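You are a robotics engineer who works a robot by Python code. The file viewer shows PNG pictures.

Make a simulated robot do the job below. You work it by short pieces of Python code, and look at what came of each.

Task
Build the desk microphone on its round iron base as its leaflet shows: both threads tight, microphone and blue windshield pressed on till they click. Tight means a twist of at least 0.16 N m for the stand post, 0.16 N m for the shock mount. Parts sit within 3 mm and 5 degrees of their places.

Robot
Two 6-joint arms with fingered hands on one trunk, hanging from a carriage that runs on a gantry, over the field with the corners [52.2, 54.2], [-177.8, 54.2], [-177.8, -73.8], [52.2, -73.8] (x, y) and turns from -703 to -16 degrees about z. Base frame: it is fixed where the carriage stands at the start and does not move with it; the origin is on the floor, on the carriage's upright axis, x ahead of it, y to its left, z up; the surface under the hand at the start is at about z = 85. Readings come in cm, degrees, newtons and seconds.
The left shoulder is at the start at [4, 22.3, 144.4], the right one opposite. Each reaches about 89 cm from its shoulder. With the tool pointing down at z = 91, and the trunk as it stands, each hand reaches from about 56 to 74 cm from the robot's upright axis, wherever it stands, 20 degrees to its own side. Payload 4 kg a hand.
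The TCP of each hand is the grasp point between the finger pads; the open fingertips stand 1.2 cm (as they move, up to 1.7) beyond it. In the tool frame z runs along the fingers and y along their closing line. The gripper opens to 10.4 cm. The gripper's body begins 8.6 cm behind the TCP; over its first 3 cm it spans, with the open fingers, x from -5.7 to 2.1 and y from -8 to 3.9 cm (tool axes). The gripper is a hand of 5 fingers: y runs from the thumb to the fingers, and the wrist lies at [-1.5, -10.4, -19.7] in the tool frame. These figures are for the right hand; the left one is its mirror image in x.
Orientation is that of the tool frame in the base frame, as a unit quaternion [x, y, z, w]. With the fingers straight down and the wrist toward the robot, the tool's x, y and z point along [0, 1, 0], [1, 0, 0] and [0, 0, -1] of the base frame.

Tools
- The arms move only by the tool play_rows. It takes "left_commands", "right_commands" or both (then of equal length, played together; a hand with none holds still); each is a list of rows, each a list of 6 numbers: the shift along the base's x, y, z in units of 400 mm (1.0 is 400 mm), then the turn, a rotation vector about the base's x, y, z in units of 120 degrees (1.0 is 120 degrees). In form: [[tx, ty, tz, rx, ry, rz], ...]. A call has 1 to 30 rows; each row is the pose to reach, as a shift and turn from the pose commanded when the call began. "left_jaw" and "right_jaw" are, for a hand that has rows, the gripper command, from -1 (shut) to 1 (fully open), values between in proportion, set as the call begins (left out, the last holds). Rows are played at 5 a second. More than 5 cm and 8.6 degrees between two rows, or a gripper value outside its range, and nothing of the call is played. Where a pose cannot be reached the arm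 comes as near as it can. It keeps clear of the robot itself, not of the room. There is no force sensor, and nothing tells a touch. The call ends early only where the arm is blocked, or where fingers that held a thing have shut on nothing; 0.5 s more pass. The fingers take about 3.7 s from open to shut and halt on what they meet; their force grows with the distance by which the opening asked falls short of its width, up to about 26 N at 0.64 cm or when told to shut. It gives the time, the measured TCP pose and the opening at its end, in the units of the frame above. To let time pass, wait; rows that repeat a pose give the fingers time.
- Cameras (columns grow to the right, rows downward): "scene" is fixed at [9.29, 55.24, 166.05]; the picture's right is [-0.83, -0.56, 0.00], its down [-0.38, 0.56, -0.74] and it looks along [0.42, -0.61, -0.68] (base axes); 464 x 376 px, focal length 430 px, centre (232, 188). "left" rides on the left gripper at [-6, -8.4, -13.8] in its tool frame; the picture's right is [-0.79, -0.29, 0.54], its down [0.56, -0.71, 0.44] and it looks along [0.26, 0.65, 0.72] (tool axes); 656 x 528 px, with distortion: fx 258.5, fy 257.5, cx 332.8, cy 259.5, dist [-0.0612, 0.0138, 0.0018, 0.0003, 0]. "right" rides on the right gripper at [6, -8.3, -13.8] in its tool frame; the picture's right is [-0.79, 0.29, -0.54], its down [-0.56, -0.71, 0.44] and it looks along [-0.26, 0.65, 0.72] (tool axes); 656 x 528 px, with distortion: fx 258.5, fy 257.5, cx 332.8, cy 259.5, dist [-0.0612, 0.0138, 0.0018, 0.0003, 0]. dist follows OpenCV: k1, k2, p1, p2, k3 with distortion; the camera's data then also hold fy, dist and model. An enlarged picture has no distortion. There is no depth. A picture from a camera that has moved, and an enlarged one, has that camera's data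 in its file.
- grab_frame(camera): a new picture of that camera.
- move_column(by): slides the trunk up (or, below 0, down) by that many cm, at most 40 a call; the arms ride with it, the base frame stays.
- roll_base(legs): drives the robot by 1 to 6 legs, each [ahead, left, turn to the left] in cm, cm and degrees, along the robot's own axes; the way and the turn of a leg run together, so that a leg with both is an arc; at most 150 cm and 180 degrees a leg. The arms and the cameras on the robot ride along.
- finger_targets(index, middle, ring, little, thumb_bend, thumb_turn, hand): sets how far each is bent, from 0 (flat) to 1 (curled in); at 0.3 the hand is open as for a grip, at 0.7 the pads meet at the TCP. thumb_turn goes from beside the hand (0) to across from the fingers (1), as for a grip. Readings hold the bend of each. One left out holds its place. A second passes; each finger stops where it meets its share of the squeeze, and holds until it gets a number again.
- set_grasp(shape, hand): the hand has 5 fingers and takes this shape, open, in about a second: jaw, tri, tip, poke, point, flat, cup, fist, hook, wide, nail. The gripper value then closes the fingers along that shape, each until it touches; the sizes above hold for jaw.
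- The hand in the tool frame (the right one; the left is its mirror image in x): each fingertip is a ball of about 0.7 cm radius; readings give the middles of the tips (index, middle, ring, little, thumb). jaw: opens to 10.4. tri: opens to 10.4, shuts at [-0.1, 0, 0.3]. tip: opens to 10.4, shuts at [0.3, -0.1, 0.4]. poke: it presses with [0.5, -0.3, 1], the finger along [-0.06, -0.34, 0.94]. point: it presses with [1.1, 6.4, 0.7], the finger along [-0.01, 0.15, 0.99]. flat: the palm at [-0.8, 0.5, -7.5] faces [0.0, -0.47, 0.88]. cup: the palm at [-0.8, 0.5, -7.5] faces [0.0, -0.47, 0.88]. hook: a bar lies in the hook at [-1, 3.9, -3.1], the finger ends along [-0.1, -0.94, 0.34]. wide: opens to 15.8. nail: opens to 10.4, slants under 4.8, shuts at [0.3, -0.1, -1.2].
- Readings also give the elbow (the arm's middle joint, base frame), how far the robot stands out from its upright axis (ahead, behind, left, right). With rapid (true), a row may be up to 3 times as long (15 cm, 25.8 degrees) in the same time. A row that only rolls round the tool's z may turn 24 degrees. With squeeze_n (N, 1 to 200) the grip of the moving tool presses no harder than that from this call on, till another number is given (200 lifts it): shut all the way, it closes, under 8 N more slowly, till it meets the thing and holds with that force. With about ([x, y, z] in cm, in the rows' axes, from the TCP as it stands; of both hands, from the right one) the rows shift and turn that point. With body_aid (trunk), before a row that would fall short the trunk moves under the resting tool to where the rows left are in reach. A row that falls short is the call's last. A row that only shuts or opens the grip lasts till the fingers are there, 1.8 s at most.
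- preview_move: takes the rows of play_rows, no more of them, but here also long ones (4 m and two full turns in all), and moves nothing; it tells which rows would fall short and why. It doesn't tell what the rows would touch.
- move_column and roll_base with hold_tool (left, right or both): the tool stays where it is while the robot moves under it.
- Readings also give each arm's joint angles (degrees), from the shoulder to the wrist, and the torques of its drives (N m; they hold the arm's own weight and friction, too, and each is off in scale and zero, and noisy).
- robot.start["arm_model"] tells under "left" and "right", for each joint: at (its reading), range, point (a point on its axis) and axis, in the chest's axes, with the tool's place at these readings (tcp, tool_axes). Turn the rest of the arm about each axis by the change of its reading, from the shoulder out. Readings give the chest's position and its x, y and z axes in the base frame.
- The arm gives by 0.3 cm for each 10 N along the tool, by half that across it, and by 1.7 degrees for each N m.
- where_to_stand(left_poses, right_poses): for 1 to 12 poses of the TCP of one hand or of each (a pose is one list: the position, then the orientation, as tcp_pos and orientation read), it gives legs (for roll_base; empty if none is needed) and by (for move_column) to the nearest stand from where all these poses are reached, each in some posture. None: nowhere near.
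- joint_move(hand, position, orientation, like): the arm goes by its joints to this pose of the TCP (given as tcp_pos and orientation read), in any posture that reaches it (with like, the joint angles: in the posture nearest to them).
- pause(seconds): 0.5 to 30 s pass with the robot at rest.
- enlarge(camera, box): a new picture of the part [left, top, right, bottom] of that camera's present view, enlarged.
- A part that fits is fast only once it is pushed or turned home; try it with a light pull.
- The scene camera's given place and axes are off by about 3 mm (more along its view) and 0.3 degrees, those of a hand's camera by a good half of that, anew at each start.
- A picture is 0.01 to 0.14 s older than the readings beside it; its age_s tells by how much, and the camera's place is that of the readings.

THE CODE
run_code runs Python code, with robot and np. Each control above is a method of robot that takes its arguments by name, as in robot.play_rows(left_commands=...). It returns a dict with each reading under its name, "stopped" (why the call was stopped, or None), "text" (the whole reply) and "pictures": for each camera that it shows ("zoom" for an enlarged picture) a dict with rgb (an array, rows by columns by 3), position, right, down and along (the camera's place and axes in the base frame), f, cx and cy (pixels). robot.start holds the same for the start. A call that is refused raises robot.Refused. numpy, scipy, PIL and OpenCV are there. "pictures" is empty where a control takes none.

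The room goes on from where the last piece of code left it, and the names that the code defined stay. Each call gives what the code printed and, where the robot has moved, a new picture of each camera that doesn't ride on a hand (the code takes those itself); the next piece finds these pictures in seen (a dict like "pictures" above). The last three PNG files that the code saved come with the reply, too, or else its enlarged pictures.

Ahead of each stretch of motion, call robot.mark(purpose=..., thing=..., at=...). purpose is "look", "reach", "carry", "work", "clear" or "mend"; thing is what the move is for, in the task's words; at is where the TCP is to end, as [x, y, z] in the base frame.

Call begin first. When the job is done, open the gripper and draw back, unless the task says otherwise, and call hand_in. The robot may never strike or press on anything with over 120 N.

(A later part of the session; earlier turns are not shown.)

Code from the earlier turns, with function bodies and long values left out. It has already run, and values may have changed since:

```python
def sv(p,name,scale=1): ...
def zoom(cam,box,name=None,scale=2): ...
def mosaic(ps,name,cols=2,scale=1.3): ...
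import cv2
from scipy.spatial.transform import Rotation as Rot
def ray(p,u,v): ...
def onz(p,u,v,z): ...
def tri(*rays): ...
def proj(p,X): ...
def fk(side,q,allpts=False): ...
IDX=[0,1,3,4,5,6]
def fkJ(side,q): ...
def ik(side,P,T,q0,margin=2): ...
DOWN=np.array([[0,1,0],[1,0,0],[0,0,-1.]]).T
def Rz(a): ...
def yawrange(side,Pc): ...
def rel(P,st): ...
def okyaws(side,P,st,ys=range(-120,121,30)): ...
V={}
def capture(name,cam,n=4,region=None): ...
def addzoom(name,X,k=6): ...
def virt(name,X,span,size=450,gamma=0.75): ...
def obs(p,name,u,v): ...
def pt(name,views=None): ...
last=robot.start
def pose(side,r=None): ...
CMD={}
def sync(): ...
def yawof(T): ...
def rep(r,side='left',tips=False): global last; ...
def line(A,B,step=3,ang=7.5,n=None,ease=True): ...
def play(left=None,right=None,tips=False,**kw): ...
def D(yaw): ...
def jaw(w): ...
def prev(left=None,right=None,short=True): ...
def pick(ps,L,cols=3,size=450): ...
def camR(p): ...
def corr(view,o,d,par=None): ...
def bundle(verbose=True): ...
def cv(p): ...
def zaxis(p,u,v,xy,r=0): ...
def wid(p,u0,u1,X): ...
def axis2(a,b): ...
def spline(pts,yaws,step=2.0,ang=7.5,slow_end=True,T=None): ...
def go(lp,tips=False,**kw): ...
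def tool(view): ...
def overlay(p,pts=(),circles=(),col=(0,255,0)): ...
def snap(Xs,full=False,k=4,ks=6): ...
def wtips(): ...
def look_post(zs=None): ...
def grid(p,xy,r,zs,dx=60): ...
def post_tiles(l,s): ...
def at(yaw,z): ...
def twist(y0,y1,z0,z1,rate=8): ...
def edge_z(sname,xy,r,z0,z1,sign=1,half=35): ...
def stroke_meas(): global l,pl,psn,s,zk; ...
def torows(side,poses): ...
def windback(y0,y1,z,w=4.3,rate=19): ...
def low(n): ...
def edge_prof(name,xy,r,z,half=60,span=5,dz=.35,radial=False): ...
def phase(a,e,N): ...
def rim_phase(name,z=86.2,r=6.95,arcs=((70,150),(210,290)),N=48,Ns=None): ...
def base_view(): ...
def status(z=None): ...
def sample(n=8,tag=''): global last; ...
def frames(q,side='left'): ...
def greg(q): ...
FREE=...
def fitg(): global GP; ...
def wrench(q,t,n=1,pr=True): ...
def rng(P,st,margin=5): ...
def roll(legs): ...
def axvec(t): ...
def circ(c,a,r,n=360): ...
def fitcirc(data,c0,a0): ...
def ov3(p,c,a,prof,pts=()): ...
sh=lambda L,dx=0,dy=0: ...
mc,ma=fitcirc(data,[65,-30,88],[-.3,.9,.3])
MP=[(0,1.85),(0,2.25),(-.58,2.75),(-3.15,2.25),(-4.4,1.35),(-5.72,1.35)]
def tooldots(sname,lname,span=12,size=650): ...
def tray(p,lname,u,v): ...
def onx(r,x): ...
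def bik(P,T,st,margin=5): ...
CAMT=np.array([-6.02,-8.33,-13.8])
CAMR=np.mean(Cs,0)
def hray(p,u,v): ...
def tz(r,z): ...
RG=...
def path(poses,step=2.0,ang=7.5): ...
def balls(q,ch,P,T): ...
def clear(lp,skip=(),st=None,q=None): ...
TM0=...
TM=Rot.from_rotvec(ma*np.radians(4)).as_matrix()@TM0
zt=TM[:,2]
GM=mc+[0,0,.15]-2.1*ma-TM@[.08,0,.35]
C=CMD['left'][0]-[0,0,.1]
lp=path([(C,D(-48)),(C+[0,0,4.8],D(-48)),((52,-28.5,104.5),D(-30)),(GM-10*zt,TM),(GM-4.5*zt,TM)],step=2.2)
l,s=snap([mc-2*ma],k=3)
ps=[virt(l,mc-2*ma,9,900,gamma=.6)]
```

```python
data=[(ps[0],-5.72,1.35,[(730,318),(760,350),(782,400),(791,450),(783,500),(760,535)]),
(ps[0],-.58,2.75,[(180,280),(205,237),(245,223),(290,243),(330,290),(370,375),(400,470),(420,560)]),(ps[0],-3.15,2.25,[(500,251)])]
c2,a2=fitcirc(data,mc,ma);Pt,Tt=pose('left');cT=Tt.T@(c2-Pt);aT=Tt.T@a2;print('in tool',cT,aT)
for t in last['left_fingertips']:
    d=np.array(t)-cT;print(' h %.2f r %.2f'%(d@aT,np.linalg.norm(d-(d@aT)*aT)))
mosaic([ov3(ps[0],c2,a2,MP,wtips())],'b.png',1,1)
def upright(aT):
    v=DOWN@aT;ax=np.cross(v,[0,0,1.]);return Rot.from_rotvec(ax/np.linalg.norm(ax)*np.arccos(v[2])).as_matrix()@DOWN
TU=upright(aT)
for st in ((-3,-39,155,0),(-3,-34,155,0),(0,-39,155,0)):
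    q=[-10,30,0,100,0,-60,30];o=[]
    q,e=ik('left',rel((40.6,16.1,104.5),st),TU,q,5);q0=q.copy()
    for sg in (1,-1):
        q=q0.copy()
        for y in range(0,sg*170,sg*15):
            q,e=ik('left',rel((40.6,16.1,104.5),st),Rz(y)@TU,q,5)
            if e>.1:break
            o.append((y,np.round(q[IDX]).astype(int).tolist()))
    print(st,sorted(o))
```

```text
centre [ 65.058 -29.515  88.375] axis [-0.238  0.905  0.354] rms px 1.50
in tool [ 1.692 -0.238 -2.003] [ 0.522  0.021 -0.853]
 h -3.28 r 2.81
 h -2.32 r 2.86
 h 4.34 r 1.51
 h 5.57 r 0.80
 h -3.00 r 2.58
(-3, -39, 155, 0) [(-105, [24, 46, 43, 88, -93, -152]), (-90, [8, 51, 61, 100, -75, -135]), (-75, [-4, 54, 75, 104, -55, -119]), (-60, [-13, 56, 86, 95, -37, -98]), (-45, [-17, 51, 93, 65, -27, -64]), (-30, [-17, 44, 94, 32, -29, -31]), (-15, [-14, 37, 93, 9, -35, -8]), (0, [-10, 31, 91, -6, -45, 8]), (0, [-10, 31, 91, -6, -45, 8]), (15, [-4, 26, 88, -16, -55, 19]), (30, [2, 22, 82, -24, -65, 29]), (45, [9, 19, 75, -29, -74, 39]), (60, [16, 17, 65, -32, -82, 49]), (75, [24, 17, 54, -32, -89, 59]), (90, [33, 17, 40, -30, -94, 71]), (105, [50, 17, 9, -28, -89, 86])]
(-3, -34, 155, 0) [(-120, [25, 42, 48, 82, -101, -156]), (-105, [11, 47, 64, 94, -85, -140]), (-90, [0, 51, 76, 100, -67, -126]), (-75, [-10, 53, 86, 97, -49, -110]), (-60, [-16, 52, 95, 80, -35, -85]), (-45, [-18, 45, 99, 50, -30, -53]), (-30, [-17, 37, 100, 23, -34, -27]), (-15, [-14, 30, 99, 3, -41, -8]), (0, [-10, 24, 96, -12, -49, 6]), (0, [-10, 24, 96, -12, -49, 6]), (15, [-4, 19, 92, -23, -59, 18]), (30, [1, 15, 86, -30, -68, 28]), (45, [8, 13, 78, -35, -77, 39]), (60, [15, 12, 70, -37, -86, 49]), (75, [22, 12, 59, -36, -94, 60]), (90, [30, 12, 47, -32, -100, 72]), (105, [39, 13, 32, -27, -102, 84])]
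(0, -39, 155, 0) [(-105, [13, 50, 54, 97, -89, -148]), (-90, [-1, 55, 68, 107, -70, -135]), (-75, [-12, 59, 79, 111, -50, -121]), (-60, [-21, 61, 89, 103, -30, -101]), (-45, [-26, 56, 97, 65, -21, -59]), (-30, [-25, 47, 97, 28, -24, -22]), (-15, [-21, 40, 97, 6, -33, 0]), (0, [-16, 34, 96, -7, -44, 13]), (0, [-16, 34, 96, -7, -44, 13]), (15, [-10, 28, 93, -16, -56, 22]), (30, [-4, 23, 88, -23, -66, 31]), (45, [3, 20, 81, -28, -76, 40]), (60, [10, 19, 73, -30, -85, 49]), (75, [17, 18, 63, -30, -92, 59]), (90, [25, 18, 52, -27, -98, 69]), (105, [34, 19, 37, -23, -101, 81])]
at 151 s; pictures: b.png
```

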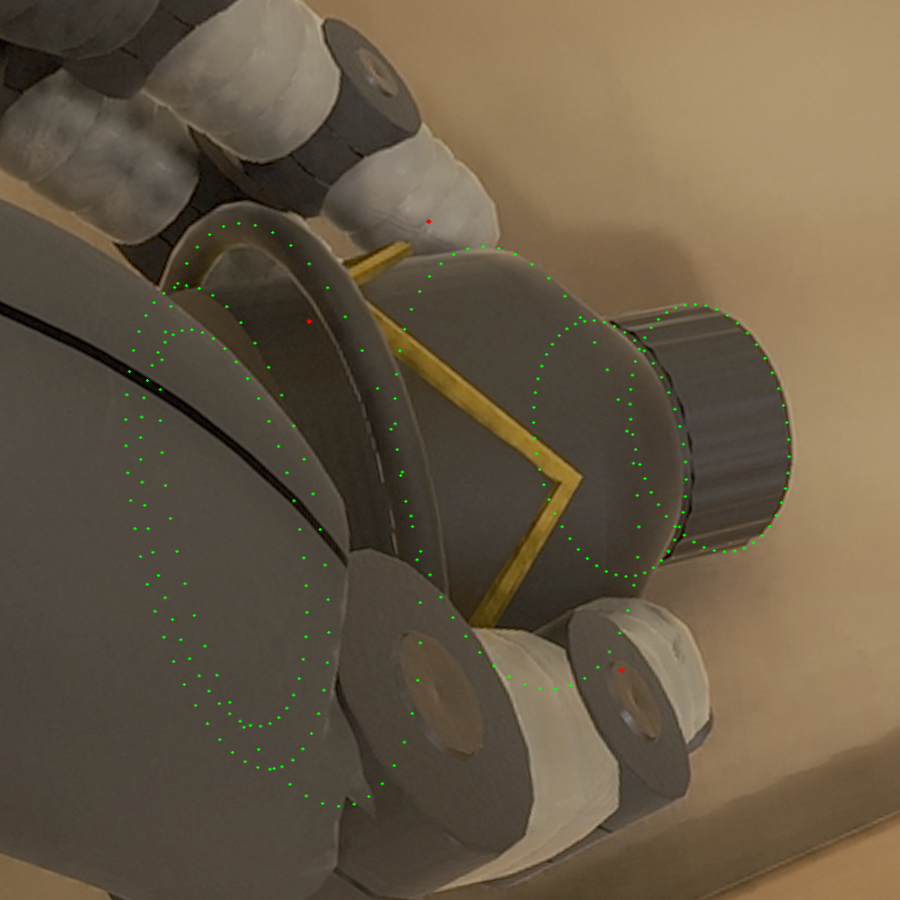

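```python
robot.mark(purpose='carry',thing='shock mount',at=[40.6,16.1,104.3])
C=CMD['left'][0].copy()
lp=[(C+[0,0,z],TM) for z in (.4,1.1)]+path([(C+[0,0,1.1],TM),(C+[-1.5,1,6],TM),((58,-20,104.5),Rz(10)@TU)],step=2.2,ang=7)
print(len(lp));clear(lp);go(lp,tips=True)
def inhand(k=3):
    global l,s
    Pt,Tt=pose('left');c=Pt+Tt@cT;a=Tt@aT;l,s=snap([c-4*a],k=k)
    ps=[virt(l,c-3.5*a,9,650,gamma=.6),virt(s,c-3.5*a,11,650,gamma=.6)]
    mosaic([ov3(p,c,a,MP) for p in ps],'b.png',2,1);return ps
ps=inhand()
```

```text
18
clear {'mic': (4.0, 0, 'block2'), 'ws': (7.8, 0, 'wrist'), 'post': (32.4, 5, 'wrist')} ik err 0.02 q end [  9. -14.   0.  87. -50. -63.   7.]
NOT PLAYED left hand would fall short: row 15, 16, 17, 18 (row 15: the arm would meet the robot's body; short by 0.3 cm and 2.0 degrees; the last pose is in reach with the trunk moved by 5.0 cm; with body_aid the robot looks for a place from which the rows are in reach)
left fingertips at the last pose, as now bent (base frame): [[60.4, -20.1, 103.8], [60.3, -18.5, 104.8], [57.5, -21.2, 111.5], [57.0, -20.2, 112.7], [55.1, -20.3, 104.2]]
Traceback (most recent call last):
  File "code58", line 4, in <module>
    print(len(lp));clear(lp);go(lp,tips=True)
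                             ~~^^^^^^^^^^^^^^
  File "code16", line 19, in go
    if 'fall short' in t: print('NOT PLAYED',t);raise RuntimeError('short')
                                                ^^^^^^^^^^^^^^^^^^^^^^^^^^^
RuntimeError: short
at 151 s; pictures: scene
```

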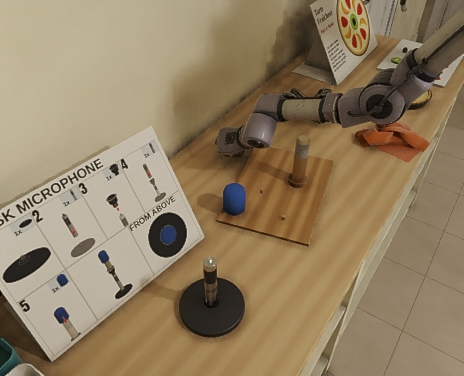

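```python
lp=[(C+[0,0,z],TM) for z in (.4,1.1)]+path([(C+[0,0,1.1],TM),(C+[-1.5,1.5,6],TM),((55,-11,105),Rz(10)@TU)],step=2.2,ang=7)
print(len(lp));clear(lp);go(lp,tips=True)
def inhand(k=3):
    global l,s
    Pt,Tt=pose('left');c=Pt+Tt@cT;a=Tt@aT;l,s=snap([c-4*a],k=k)
    ps=[virt(l,c-3.5*a,9,650,gamma=.6),virt(s,c-3.5*a,11,650,gamma=.6)]
    mosaic([ov3(p,c,a,MP) for p in ps],'b.png',2,1);return ps
ps=inhand()
```

```text
19
clear {'mic': (4.0, 0, 'block2'), 'ws': (7.8, 0, 'wrist'), 'post': (27.3, 18, 'ttip')} ik err 0.01 q end [  4.  -1.   0.  96. -35. -66.   4.]
t 154.8 stop None left [ 54.92 -11.12 104.84] yaw 10.2 z [-0.07   0.52  -0.851] w 3.79 q [4.2, -0.9, 0.0, 96.1, -35.5, -65.7, 3.8] tq [11.39, -1.38, -0.07, 7.35, -1.52, 0.83, -0.19] chest [5.94, -48.63, 150.46]
   tips [[-0.79, 2.36, 0.39], [0.98, 2.5, 0.35], [2.71, -0.49, -6.48], [4.33, -0.7, -7.07], [-0.05, -2.87, 0.39]] bend [0.58, 0.56, 1.0, 1.0, 0.55, 1.0]
at 155 s; pictures: scene, b.png
```

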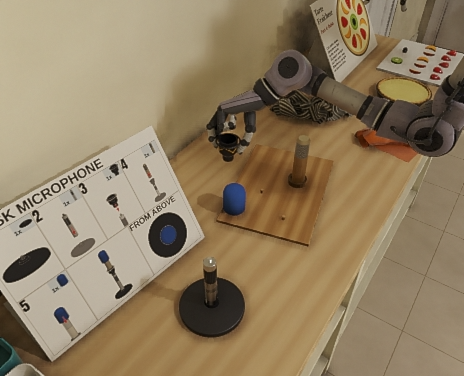

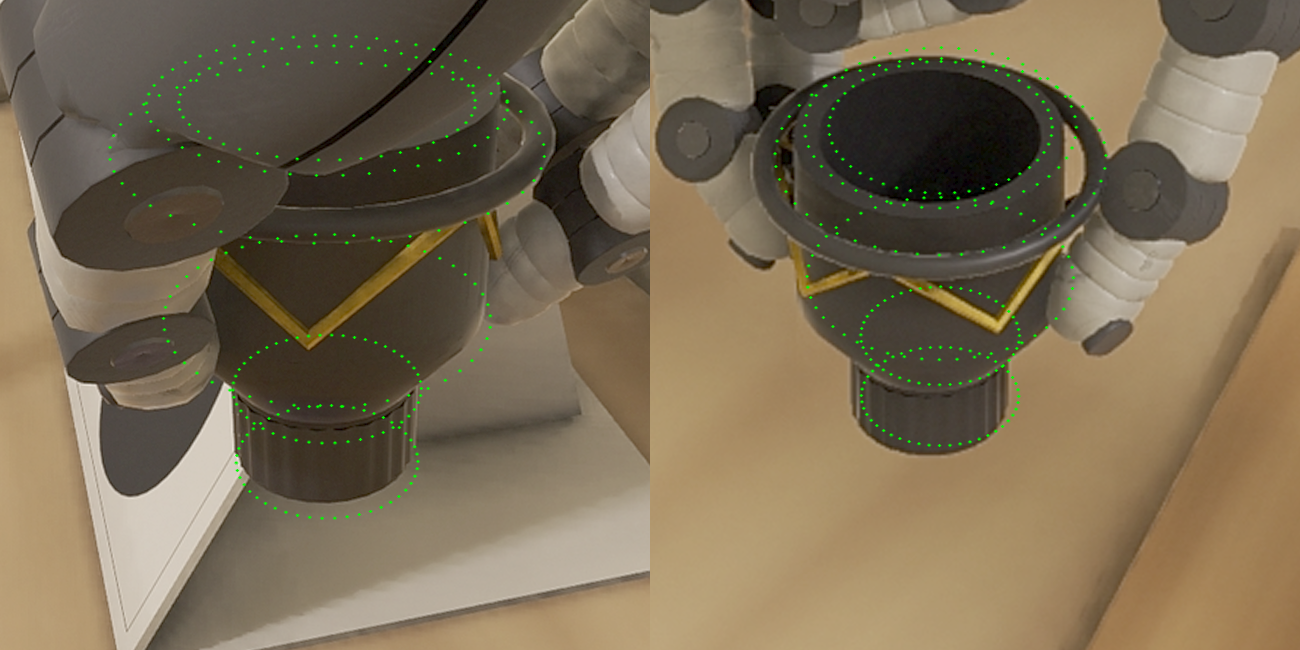

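```python
data=[(ps[0],-5.72,1.33,[(240,468),(262,489),(290,499),(325,502),(360,498),(388,487),(408,466)]),
(ps[0],-.58,2.75,[(290,224),(350,226),(420,218),(480,198),(525,165),(538,135),(525,102)]),
(ps[1],0,1.85,sh([(821,135),(845,95),(890,74),(935,70),(985,78),(1025,103),(1041,135),(1025,168),(985,193),(935,200),(880,193),(838,168)],650)),
(ps[1],-5.72,1.33,sh([(856,420),(880,444),(930,455),(980,443),(1005,420)],650))]
Pt,Tt=pose('left');c2,a2=fitcirc(data,Pt+Tt@cT,[0,0,1])
def campose(l):
    p=V[l]['p'];T=camR(p)@np.linalg.inv(CAMR);return p['position']-T@CAMT,T
Pc,Tc=campose(l);print(Pt,Pc,CMD['left'][0]);cT=Tc.T@(c2-Pc);aT=Tc.T@a2;aT/=np.linalg.norm(aT);print('in tool',cT,aT);TU=upright(aT)
def column(by):
    c0=np.array(last['chest position']);rep(robot.move_column(by=by));d=np.array(last['chest position'])-c0
    for k in CMD: CMD[k]=((CMD[k][0]+d)*.5+.5*pose(k)[0],CMD[k][1])
column(4.5);roll([[-9,9.5,0]])
PTOP=np.array([40.615,16.08,101.87]);YM=60
fT=cT-5.72*aT;T1=Rz(YM)@TU;H=PTOP+[0,0,2.2]-T1@fT
lp=path([CMD['left'],(H+[1,-5,1],Rz(YM-10)@TU),(H,T1)],step=2.4,ang=7);clear(lp,('post',));go(lp,tips=True)
l,s=snap([PTOP+[0,0,3]],k=3);addzoom(l,PTOP+[0,0,1],6)
Pt,Tt=pose('left');c=Pt+Tt@cT;a=Tt@aT
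ps=[virt(l,PTOP+[0,0,3],9,650,gamma=.65),virt(s,PTOP+[0,0,3.5],10,650,gamma=.65)];mosaic(ps,'b.png',2,1)
```

```text
centre [ 54.588 -10.486 107.456] axis [-0.004  0.001  1.   ] rms px 2.58
[ 54.92 -11.12 104.84] [ 54.927 -11.068 105.011] [ 55. -11. 105.]
in tool [ 1.822 -0.181 -1.755] [ 0.526  0.018 -0.851]
t 155.9 stop None left [ 55.01 -10.91 109.44] yaw 10.2 z [-0.068  0.519 -0.852] w 3.79 q [4.1, -0.9, 0.0, 96.1, -35.4, -65.7, 3.9] tq [11.6, -1.14, -0.7, 8.02, -1.44, 0.61, -0.29] chest [6.05, -48.68, 154.95]
t 157.4 stop None left [ 45.93  -1.57 109.45] yaw 10.2 z [-0.068  0.519 -0.852] w 3.79 q [4.2, -1.0, 0.0, 96.0, -35.5, -65.7, 3.9] tq [11.54, -1.6, -0.41, 8.25, -1.52, 0.67, -0.23] chest [-3.0, -39.19, 154.93]
cmd [ 45.97   -1.53  109.448]
clear {'mic': (18.6, 0, 'cam'), 'ws': (15.9, 0, 'ftip')} ik err 0.01 q end [ 17.  18.   0.  69. -31. -86.  46.]
t 160.4 stop None left [ 41.31  15.88 107.32] yaw 60.3 z [-0.446  0.278 -0.851] w 3.79 q [17.1, 17.7, 0.0, 69.1, -31.4, -86.5, 45.9] tq [14.94, 4.92, -0.71, 6.95, -1.72, 0.01, -0.24] chest [-3.03, -39.17, 154.93]
   tips [[-0.79, 2.36, 0.39], [0.98, 2.5, 0.35], [2.71, -0.49, -6.48], [4.33, -0.7, -7.07], [-0.05, -2.87, 0.39]] bend [0.58, 0.56, 1.0, 1.0, 0.55, 1.0]
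at 160 s; pictures: scene, b.png
```

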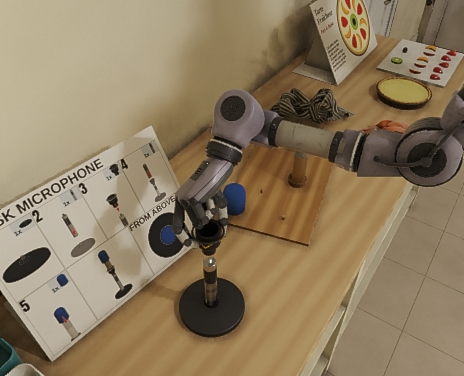

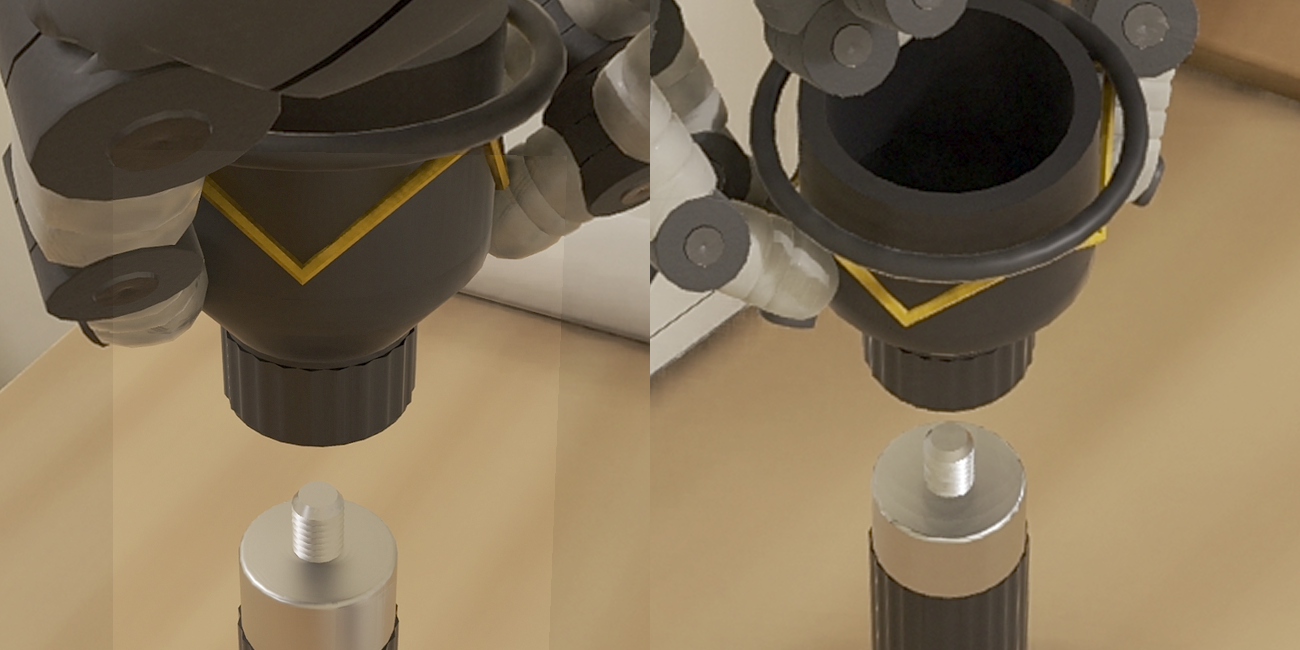

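```python
st_,e=tri(ray(cv(ps[0]),317.5,494),ray(cv(ps[1]),948-650,436));print('stud',st_,e)
c_sh,_=fitcirc([(ps[0],0,1.2,[(240,555),(250,524),(272,507),(365,508),(388,527),(398,555),(385,585),(355,602),(319,607),(283,602),(253,585)]),(ps[1],0,1.2,sh([(872,484),(882,452),(910,430),(988,430),(1017,453),(1026,484),(1015,516),(985,538),(949,544),(912,538),(882,515)],650))],PTOP-[0,0,1.15],[0,0,1])
data=[(ps[0],-5.72,1.33,[(225,398),(233,413),(255,432),(287,443),(320,446),(355,442),(385,430),(405,412),(412,398)]),
(ps[0],-.58,2.75,[(280,150),(350,150),(420,142),(480,122),(530,90),(550,55),(535,20)]),
(ps[1],0,1.85,sh([(826,110),(840,148),(880,180),(950,194),(1010,183),(1055,152),(1075,105),(1060,55),(1020,20)],650)),
(ps[1],-5.72,1.33,sh([(866,362),(880,386),(910,404),(949,411),(988,404),(1018,385),(1032,362)],650))]
c2,a2=fitcirc(data,c,[0,0,1]);foot=c2-5.72*a2
f2,_=fitcirc([(p,0,r,px) for p,h,r,px in data if h<-5],foot,[0,0,1])
print('foot-stud',foot-st_,f2-st_,f2-c_sh,'tilt',np.degrees(a2[:2]))
```

```text
stud [ 40.557  16.048 101.881] [0.07968206637034295, 0.0796820663703462]
centre [ 40.55   16.061 100.679] axis [0.003 0.002 1.   ] rms px 2.90
centre [ 40.621  15.955 109.776] axis [-0.001  0.005  1.   ] rms px 2.91
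centre [ 40.593  15.976 104.038] axis [ 0.022 -0.047  0.999] rms px 3.08
foot-stud [ 0.068 -0.124  2.175] [ 0.036 -0.072  2.157] [ 0.043 -0.085  3.359] tilt [-0.042  0.311]
at 160 s; pictures: none, as the robot has not moved
```

```python
Pc,Tc=campose(l);C0=CMD['left'][0].copy()
cT=Tc.T@(c2-Pc);fTz=(f2-C0)[2];print(cT,'cmd',C0,'cam-based',Pc)
C1=C0+[-.04,.08,0]
go([(C1-[0,0,z],T1) for z in (.4,1.1,1.7,2.1,2.4,2.65,2.85)],tips=True);wrench(last['left_joint angles'],last['left_joint torques'])
PA=np.array([40.6,16.07])
def mount_tiles(l,s):
    return [grid(virt(s,PTOP+[0,0,0],5,gamma=.7),PA,1.33,np.arange(100.7,102,.4)),virt(s,PTOP+[0,0,3],10,gamma=.7),virt(l,PTOP+[0,0,1.5],9,gamma=.7)]
pl,psn=l,s;l,s=snap([PTOP+[0,0,2]],k=3)
print(edge_z(s,PA,1.31,100.75,102,1),edge_z(s,PA,1.28,98.8,99.7,-1),edge_z(psn,PA,1.28,98.8,99.7,-1),'expected foot',CMD['left'][0][2]+fTz)
mosaic(mount_tiles(pl,psn)+mount_tiles(l,s),'a.png',3,1)
```

```text
[ 1.822 -0.078 -1.78 ] cmd [ 41.27   15.958 107.343] cam-based [ 41.215  15.755 107.306]
t 162.1 stop None left [ 41.33  16.03 104.53] yaw 60.2 z [-0.445  0.28  -0.85 ] w 3.88 q [17.7, 16.8, 0.0, 63.2, -32.6, -82.2, 48.9] tq [14.48, 3.51, -0.52, 5.84, -1.12, 0.81, -0.09] chest [-3.05, -39.15, 154.93]
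   tips [[-0.74, 2.32, 0.34], [1.01, 2.52, 0.33], [2.71, -0.49, -6.48], [4.33, -0.7, -7.07], [0.01, -3.07, 0.19]] bend [0.58, 0.57, 1.0, 1.0, 0.55, 1.0]
   F [ 2.1  0.3 -3.3] F tool [-3.2  1.3  2. ] M [ 0.171 -0.004 -0.192] sd Mz 0.133
(np.float64(100.96635253683675), np.float32(7.85473)) (np.float64(99.29813592282615), np.float32(4.9587374)) (np.float64(99.29558015912797), np.float32(5.0657635)) expected foot 101.18835394390274
at 162 s; pictures: scene, a.png
```

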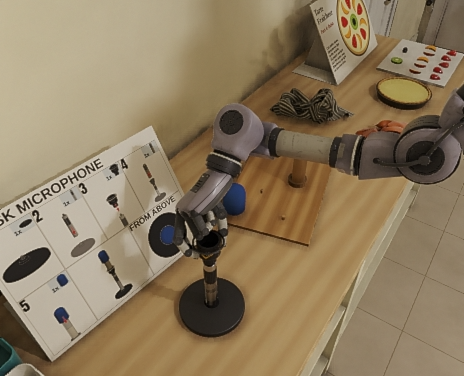

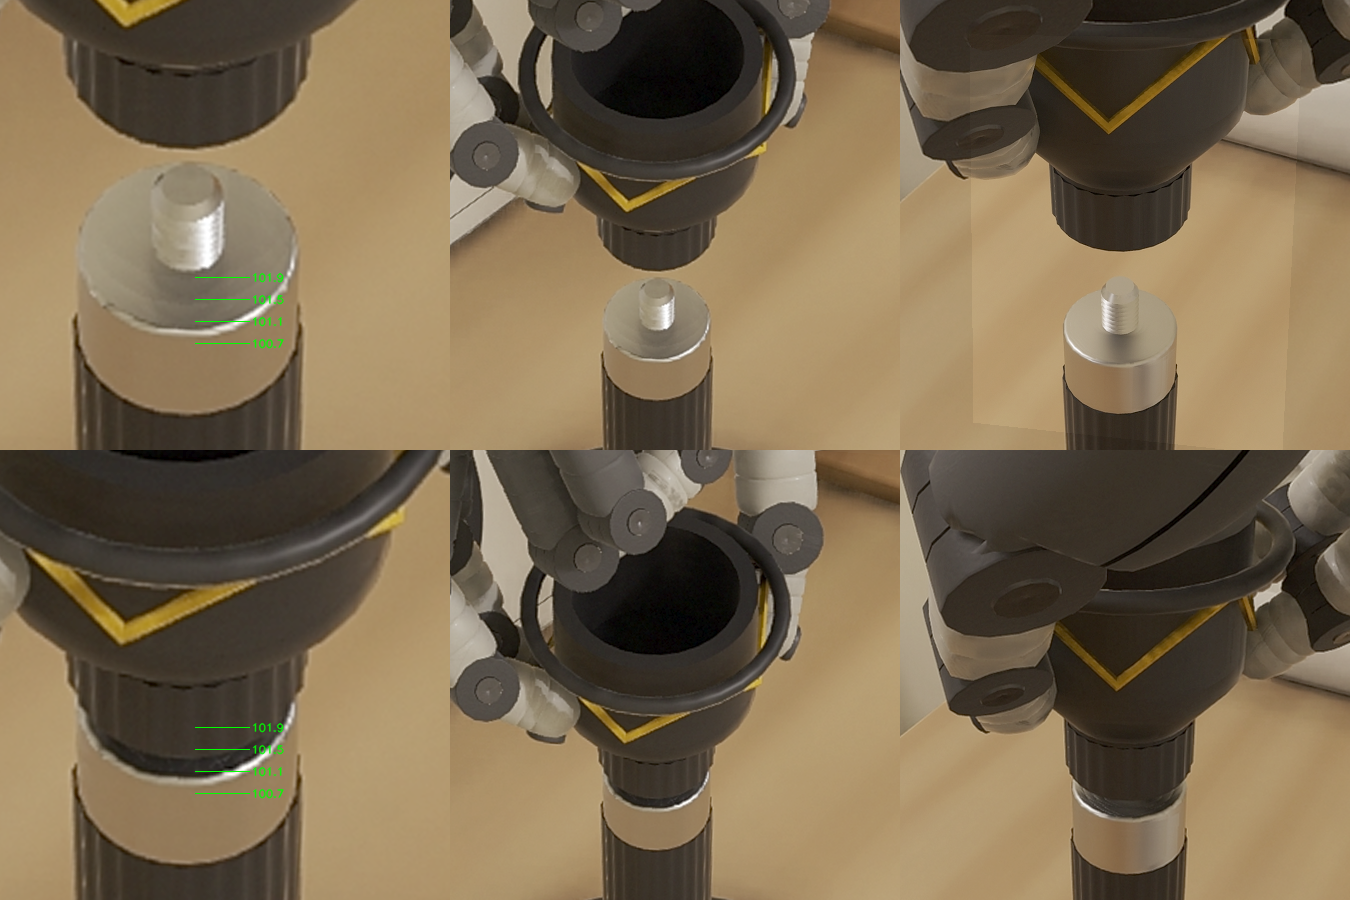

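```python
AX=np.array([40.6,16.16]);C=CMD['left'][0].copy()
def orbit(pose0,ang,dz,rate=7):
    P,T=pose0;n=max(3,int(np.ceil(abs(ang)/rate))+1);w=np.ones(n);w[0]=w[-1]=.5;c=np.r_[AX,0]
    return [(c+Rz(ang*k)@(P-c)+[0,0,dz*k],Rz(ang*k)@T) for k in np.cumsum(w)/w.sum()]
robot.mark(purpose='work',thing='shock mount',at=[40.6,16.1,104.0])
go(orbit((C-[0,0,.06],T1),-150,-.1,6.5),tips=True);wrench(last['left_joint angles'],last['left_joint torques'])
pl,psn=l,s;l,s=snap([PTOP+[0,0,2]],k=3)
mosaic(mount_tiles(pl,psn)+mount_tiles(l,s),'a.png',3,1)
```

```text
t 167.3 stop None left [ 40.27  15.9  104.65] yaw -89.5 z [ 0.531 -0.017 -0.847] w 3.84 q [5.6, 51.9, 0.0, 63.3, 102.6, -72.8, -134.4] tq [8.53, 13.19, -0.41, 3.15, -0.11, -0.11, -0.17] chest [-3.01, -39.15, 154.92]
   tips [[-0.77, 2.41, 0.29], [1.01, 2.52, 0.33], [2.71, -0.49, -6.48], [4.33, -0.7, -7.07], [0.07, -2.87, 0.28]] bend [0.58, 0.57, 1.0, 1.0, 0.55, 1.0]
   F [ 1.  -0.2 -3.3] F tool [-0.9  0.1  3.3] M [-0.013 -0.047 -0.094] sd Mz 0.150
at 167 s; pictures: scene, a.png
```

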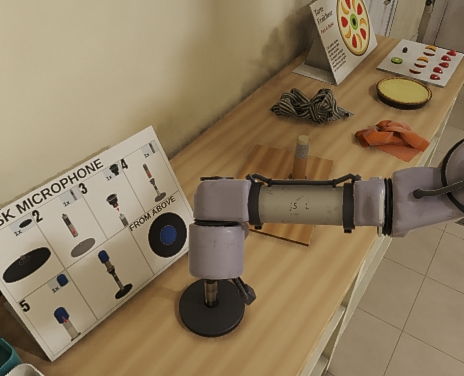

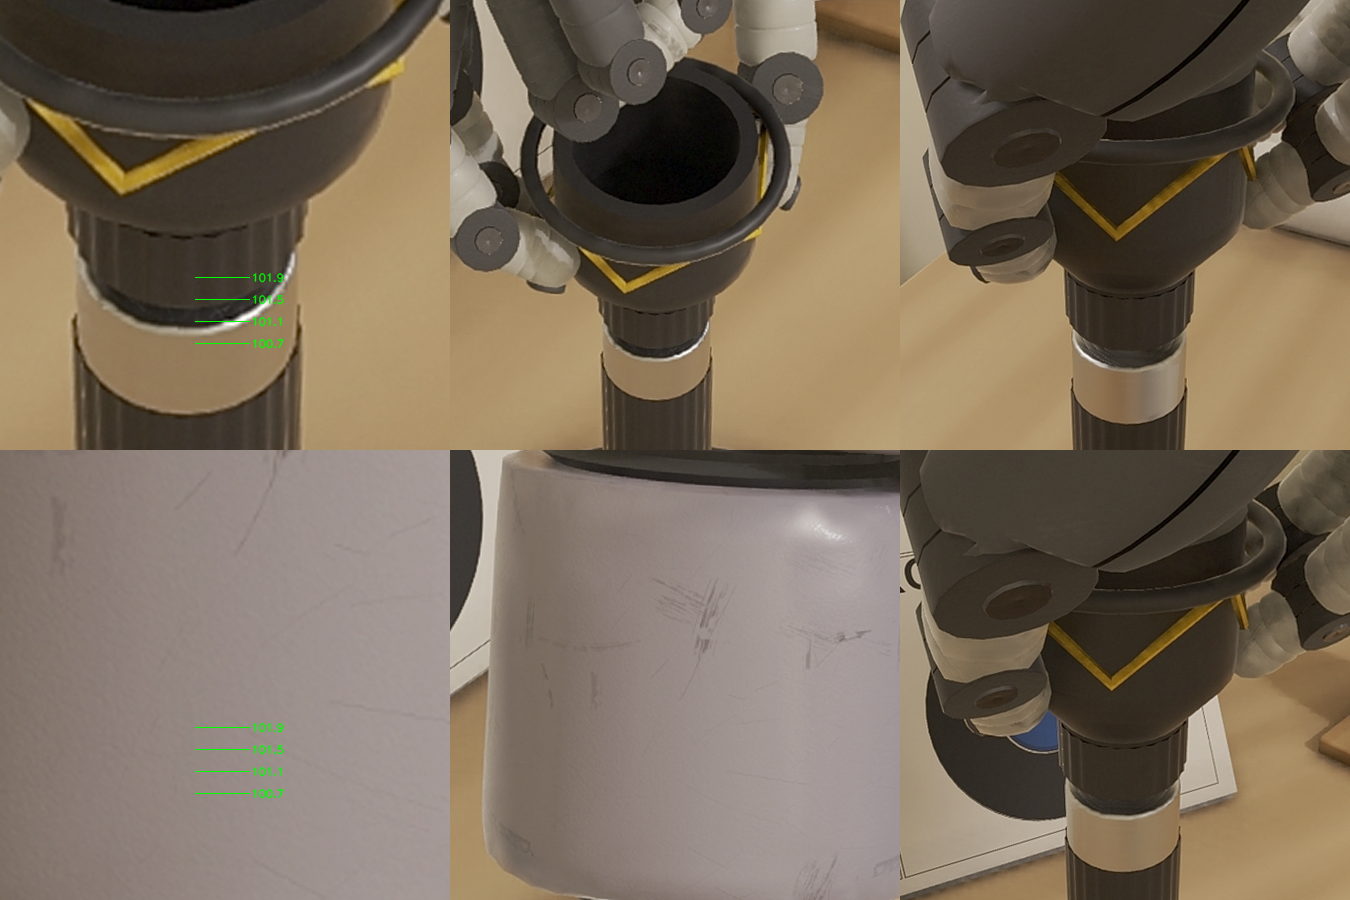

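```python
P60=(C.copy(),T1)
def mat(yaw,z):
    c=np.r_[AX,0];P=c+Rz(yaw-60)@(P60[0]-c);P[2]=z;return (P,Rz(yaw-60)@T1)
def mtwist(y0,y1,z0,z1,rate=7.5):
    n=max(3,int(np.ceil(abs(y1-y0)/rate))+1);w=np.ones(n);w[0]=w[-1]=.5
    return [mat(y0+(y1-y0)*k,z0+(z1-z0)*k) for k in np.cumsum(w)/w.sum()]
zt0=104.85
prev([mat(y,zt0) for y in (-60,-30,0,30,60,80,90,95,100)]);prev([mat(y,zt0-.6) for y in (-100,-105,-110,-115)])
def mback(y0,y1,z):
    return go([CMD['left']]+mtwist(y0,y1,z,z,13),left_jaw=jaw(7.2),rapid=True)
mback(-90,90,zt0);FREE.append((last['left_joint angles'],last['left_joint torques'],1))
l,s=snap([PTOP+[0,0,2]],k=3);pl,psn=l,s
play([CMD['left']],left_jaw=-1,squeeze_n=14,tips=True);wrench(last['left_joint angles'],last['left_joint torques'])
l,s=snap([PTOP+[0,0,2]],k=3)
mosaic(mount_tiles(pl,psn)+mount_tiles(l,s),'a.png',3,1)
```

```text
every row is in reach
left hand would fall short: row 4 (row 4: the arm is stretched; short by 0.1 cm and 3.0 degrees; the last pose is in reach with the trunk moved by -15.0 cm; with body_aid the robot looks for a place from which 
t 172.3 stop None left [ 41.29  16.33 104.8 ] yaw 90.4 z [-0.525  0.02  -0.851] w 6.98 q [35.6, 16.7, 0.0, 35.5, -30.5, -92.8, 71.4] tq [17.35, 4.15, -0.52, 5.97, -1.6, -0.34, -0.27] chest [-3.04, -39.17, 154.93]
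t 174.4 stop None left [ 41.27  16.23 104.7 ] yaw 90.4 z [-0.525  0.02  -0.851] w 4.02 q [35.6, 16.7, 0.0, 35.5, -30.5, -92.7, 71.3] tq [17.75, 6.21, -0.61, 5.51, -1.99, -0.8, -0.31] chest [-3.03, -39.18, 154.92]
   tips [[-0.83, 2.26, 0.39], [1.07, 2.71, 0.32], [2.56, -0.75, -6.06], [4.17, -1.09, -6.54], [0.03, -2.78, 0.28]] bend [0.58, 0.55, 0.98, 0.99, 0.53, 1.0]
   F [-3.7  1.1  2.3] F tool [ 4.3  1.2 -0. ] M [-0.064 -0.137 -0.211] sd Mz 0.134
at 174 s; pictures: scene, a.png
```

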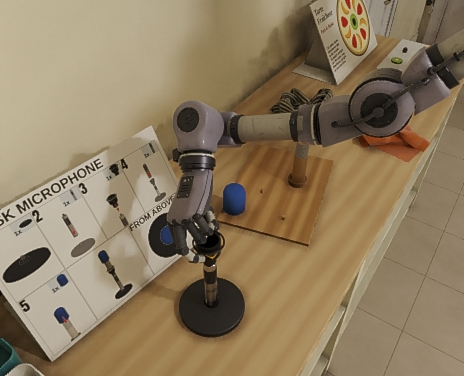

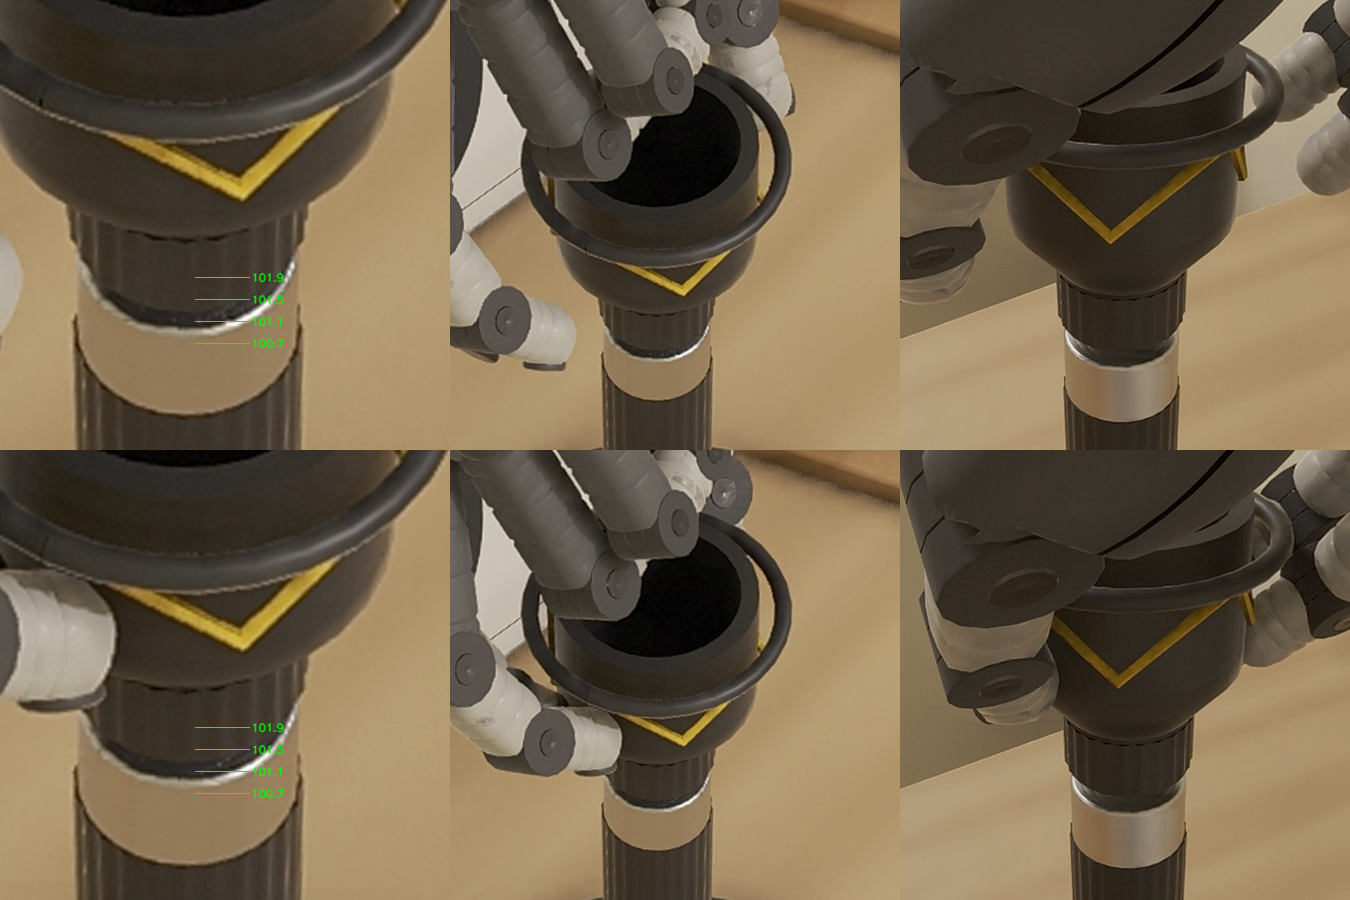

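```python
def mtop(s): return edge_z(s,PA,1.85,106.2,107.4,1,12)[0]
def vee(n):
    "azimuth (mod 90) and height of the yellow V's lower corner"
    p=virt(n,np.r_[PA,104.4],6,500,gamma=1);q=cv(p);im=p['rgb'].astype(float)
    m=(im[...,0]>50)&(im[...,2]<.28*im[...,0])&(im[...,1]>.6*im[...,0]);m=cv2.morphologyEx(m.astype(np.uint8),cv2.MORPH_OPEN,np.ones((3,3),np.uint8))
    m[:,:70]=0;m[:,430:]=0;ys,xs=np.nonzero(m)
    if len(ys)<30: return None
    k=ys>ys.max()-4;o,d=ray(q,xs[k].mean()+.5,ys.max()+1);e=o[:2]-PA;a=d[:2]@d[:2];b=e@d[:2];disc=b*b-a*(e@e-2.42**2)
    if disc<0: return None
    X=o+d*(-b-np.sqrt(disc))/a;return round(float(np.degrees(np.arctan2(X[1]-PA[1],X[0]-PA[0]))%90),1),round(float(X[2]),2)
names=[n for n in V if n[0]=='S'][-4:];print([(n,round(mtop(n),3),vee(n),vee('L'+n[1:])) for n in names])
zm=mtop(s);DZ=zt0-zm-.1
def mstroke():
    global l,s,pl,psn,zm
    z=zm+DZ;go(mtwist(90,-105,z-.02,z-.12),tips=True)
    l,s=snap([PTOP+[0,0,2]],k=3);pl,psn=l,s;print('   vee at end',vee(l))
    mback(-105,90,z-.08);play([CMD['left']],left_jaw=-1)
    l,s=snap([PTOP+[0,0,2]],k=3);z1=mtop(s);d=zm-z1;zm=z1
    print('   top %.3f advance %.3f'%(z1,d),'vee',vee(s),vee(l),'post knurl %.3f'%edge_z(s,PA,1.28,98.8,99.7,-1)[0]);return d
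if mstroke()>0.05: mstroke()
mosaic(mount_tiles(pl,psn)+mount_tiles(l,s),'a.png',3,1)
```

```text
[('S47', np.float64(107.136), (22.6, 104.69), (24.3, 104.69)), ('S48', np.float64(106.317), None, (50.9, 104.69)), ('S49', np.float64(107.06), (50.4, 104.63), (51.2, 104.66)), ('S50', np.float64(107.052), (50.7, 104.63), (54.9, 104.8))]
t 180.2 stop None left [ 40.    16.11 104.58] yaw -104.7 z [ 0.51  -0.151 -0.847] w 3.82 q [21.3, 47.1, 0.0, 45.8, 91.0, -91.7, -150.9] tq [13.43, 12.54, -0.76, 4.52, 0.61, -0.42, -0.31] chest [-3.05, -39.15, 154.93]
   tips [[-0.83, 2.26, 0.39], [0.99, 2.58, 0.39], [2.76, -0.48, -6.49], [4.34, -0.83, -7.08], [0.03, -2.78, 0.28]] bend [0.58, 0.55, 1.0, 1.0, 0.54, 1.0]
   vee at end (7.5, 102.88)
t 185.3 stop None left [ 41.39  16.18 104.74] yaw 90.4 z [-0.527  0.012 -0.85 ] w 7.29 q [36.3, 16.7, 0.0, 34.1, -30.2, -92.2, 71.5] tq [17.09, 4.56, -0.71, 5.79, -1.62, -0.42, -0.23] chest [-3.01, -39.16, 154.93]
t 188.2 stop None left [ 41.37  16.23 104.65] yaw 90.2 z [-0.527  0.016 -0.85 ] w 3.59 q [36.0, 16.8, 0.0, 34.6, -30.2, -92.2, 71.2] tq [18.13, 6.83, -0.63, 5.42, -2.01, -1.19, -0.35] chest [-3.02, -39.18, 154.92]
   top 106.975 advance 0.077 vee (38.6, 104.56) (36.3, 104.58) post knurl 99.282
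t 194.2 stop None left [ 39.92  16.15 104.56] yaw -104.5 z [ 0.504 -0.151 -0.85 ] w 3.48 q [21.4, 47.0, 0.0, 45.7, 90.7, -91.7, -150.4] tq [13.97, 13.57, -0.18, 5.36, 0.76, -0.5, -0.28] chest [-3.05, -39.17, 154.93]
   tips [[-0.82, 2.3, 0.35], [0.95, 2.48, 0.51], [2.75, -0.48, -6.61], [4.34, -0.66, -6.94], [0.07, -2.84, 0.29]] bend [0.58, 0.56, 1.0, 1.0, 0.56, 1.0]
   vee at end (87.9, 103.47)
t 199.3 stop None left [ 41.16  16.39 104.56] yaw 90.2 z [-0.529  0.018 -0.848] w 7.34 q [35.8, 16.7, 0.0, 34.7, -30.5, -92.3, 71.3] tq [17.58, 5.1, -0.1, 6.4, -1.54, -0.31, -0.26] chest [-3.07, -39.12, 154.92]
t 201.6 stop None left [ 41.27  16.32 104.7 ] yaw 90.0 z [-0.529  0.021 -0.848] w 3.65 q [35.9, 16.8, 0.0, 34.6, -30.5, -92.1, 71.2] tq [17.81, 5.12, -0.81, 5.08, -1.83, -0.84, -0.32] chest [-3.04, -39.11, 154.92]
   top 106.920 advance 0.054 vee (26.6, 104.5) (25.3, 104.54) post knurl 99.288
at 202 s; pictures: scene, a.png
```

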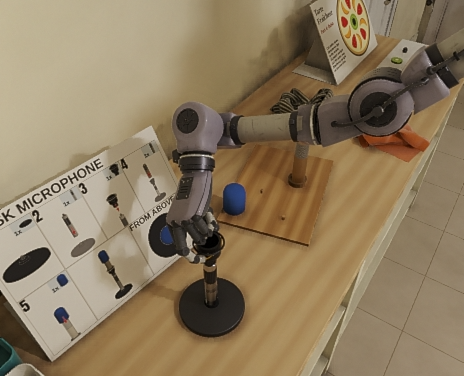

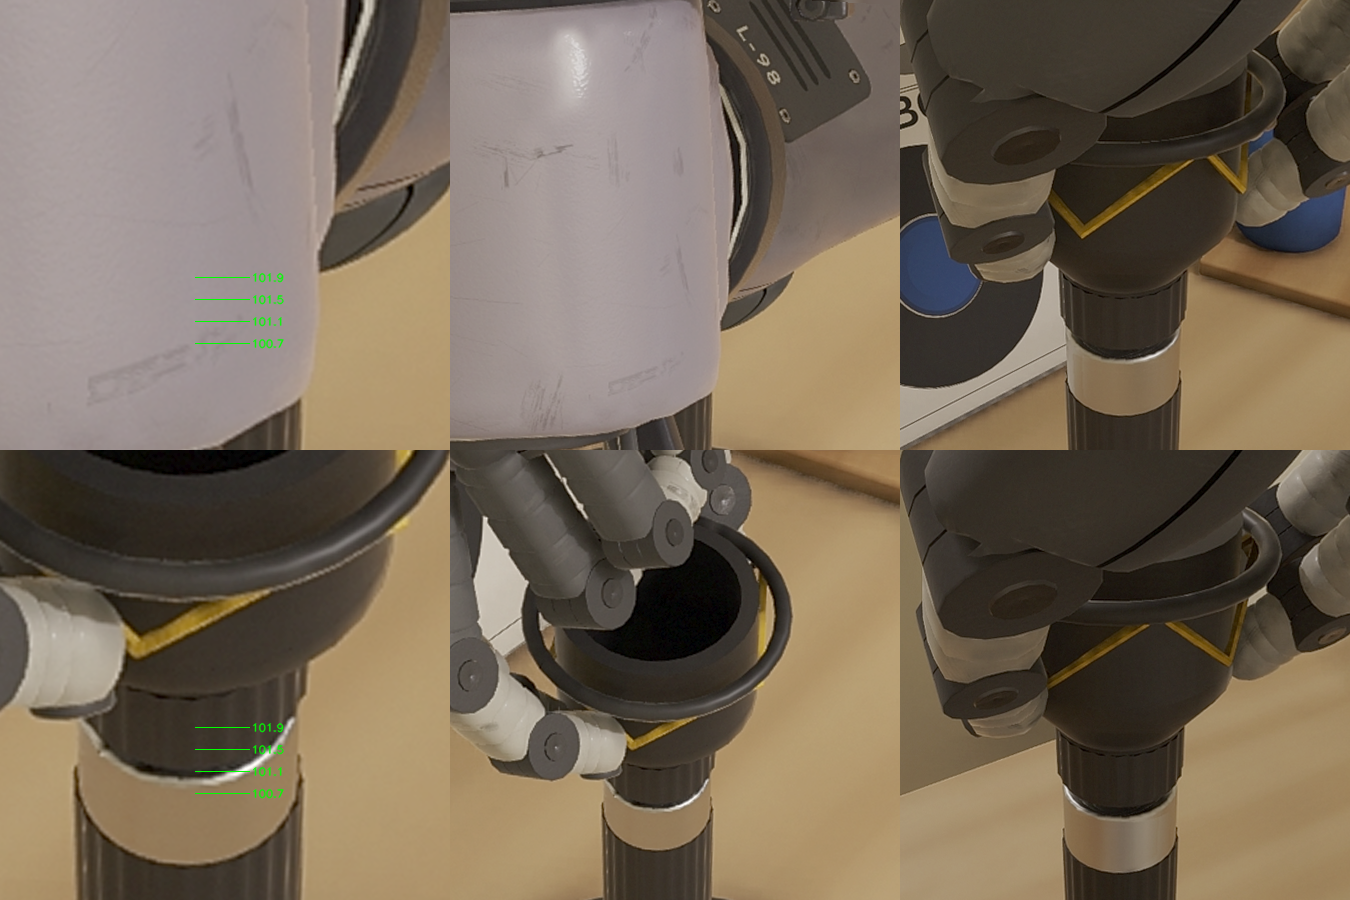

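```python
for k in range(3):
    if mstroke()<0.04: break
mosaic(mount_tiles(pl,psn)+mount_tiles(l,s),'a.png',3,1)
addzoom(l,np.r_[PA,100.8],6);mosaic([virt(l,np.r_[PA,100.8],4,700,.55)],'b.png',1,1)
```

```text
t 207.5 stop None left [ 39.95  16.11 104.57] yaw -104.7 z [ 0.506 -0.152 -0.849] w 3.6 q [21.7, 46.9, 0.0, 45.4, 90.6, -91.8, -150.9] tq [13.16, 14.85, -0.49, 5.15, 0.37, -0.08, -0.33] chest [-3.08, -39.13, 154.93]
   tips [[-0.74, 2.22, 0.33], [0.96, 2.4, 0.46], [2.7, -0.37, -6.49], [4.24, -0.65, -7.09], [0.0, -2.98, 0.32]] bend [0.58, 0.57, 1.0, 1.0, 0.56, 1.0]
   vee at end (9.8, 102.9)
t 212.8 stop None left [ 41.33  16.29 104.6 ] yaw 90.4 z [-0.529  0.016 -0.849] w 7.22 q [36.2, 16.7, 0.0, 34.2, -30.4, -92.2, 71.3] tq [17.39, 3.72, -0.28, 5.37, -1.59, -0.3, -0.17] chest [-3.04, -39.1, 154.93]
t 215.1 stop None left [ 41.35  16.26 104.59] yaw 90.1 z [-0.527  0.019 -0.85 ] w 3.96 q [36.1, 16.7, 0.0, 34.3, -30.4, -92.1, 71.3] tq [17.49, 5.61, -0.39, 6.2, -1.88, -0.67, -0.3] chest [-3.04, -39.12, 154.92]
   top 106.854 advance 0.066 vee (23.3, 104.89) (11.5, 104.41) post knurl 99.286
t 220.9 stop None left [ 40.01  16.16 104.49] yaw -104.6 z [ 0.511 -0.154 -0.846] w 3.92 q [21.6, 47.0, 0.0, 45.1, 90.9, -91.6, -151.3] tq [13.74, 15.28, -0.01, 5.32, 0.59, -0.14, -0.4] chest [-3.05, -39.14, 154.92]
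   tips [[-0.83, 2.33, 0.34], [0.98, 2.52, 0.41], [2.71, -0.41, -6.6], [4.33, -0.83, -7.11], [-0.04, -2.89, 0.1]] bend [0.58, 0.56, 1.0, 1.0, 0.52, 1.0]
   vee at end (2.5, 103.09)
t 226.0 stop None left [ 41.24  16.29 104.63] yaw 90.5 z [-0.524  0.013 -0.852] w 6.93 q [35.8, 16.8, 0.0, 34.6, -30.2, -92.1, 71.6] tq [18.11, 4.3, -0.44, 5.65, -1.61, -0.33, -0.3] chest [-3.05, -39.1, 154.93]
t 228.3 stop None left [ 41.2   16.24 104.49] yaw 90.1 z [-0.522  0.019 -0.853] w 3.82 q [35.8, 16.7, 0.0, 34.6, -30.4, -91.9, 71.6] tq [17.58, 4.53, -0.62, 5.36, -1.79, -0.8, -0.3] chest [-3.04, -39.11, 154.92]
   top 106.778 advance 0.077 vee (59.9, 105.11) (86.4, 104.43) post knurl 99.284
t 234.2 stop None left [ 39.91  16.15 104.33] yaw -104.7 z [ 0.507 -0.155 -0.848] w 3.81 q [21.9, 46.8, 0.0, 44.8, 90.5, -91.8, -151.4] tq [13.43, 13.96, -0.52, 5.26, 0.52, -0.65, -0.25] chest [-3.06, -39.12, 154.92]
   tips [[-0.76, 2.18, 0.36], [0.99, 2.5, 0.39], [2.69, -0.55, -6.55], [4.32, -0.67, -7.07], [-0.01, -2.88, 0.27]] bend [0.58, 0.56, 1.0, 1.0, 0.55, 1.0]
   vee at end (0.5, 103.1)
t 239.4 stop None left [ 41.3   16.26 104.52] yaw 90.2 z [-0.524  0.018 -0.852] w 7.17 q [35.7, 16.7, 0.0, 34.9, -30.3, -92.0, 71.5] tq [17.2, 4.09, -0.67, 5.65, -1.63, -0.37, -0.29] chest [-3.05, -39.11, 154.93]
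t 241.8 stop None left [ 41.21  16.23 104.45] yaw 90.1 z [-0.52   0.019 -0.854] w 3.95 q [35.6, 16.7, 0.0, 34.9, -30.3, -91.9, 71.5] tq [18.21, 5.8, -0.56, 5.38, -1.89, -0.58, -0.29] chest [-3.04, -39.12, 154.92]
   top 106.724 advance 0.054 vee (69.7, 104.34) (71.6, 104.23) post knurl 99.287
at 242 s; pictures: scene, a.png, b.png
```

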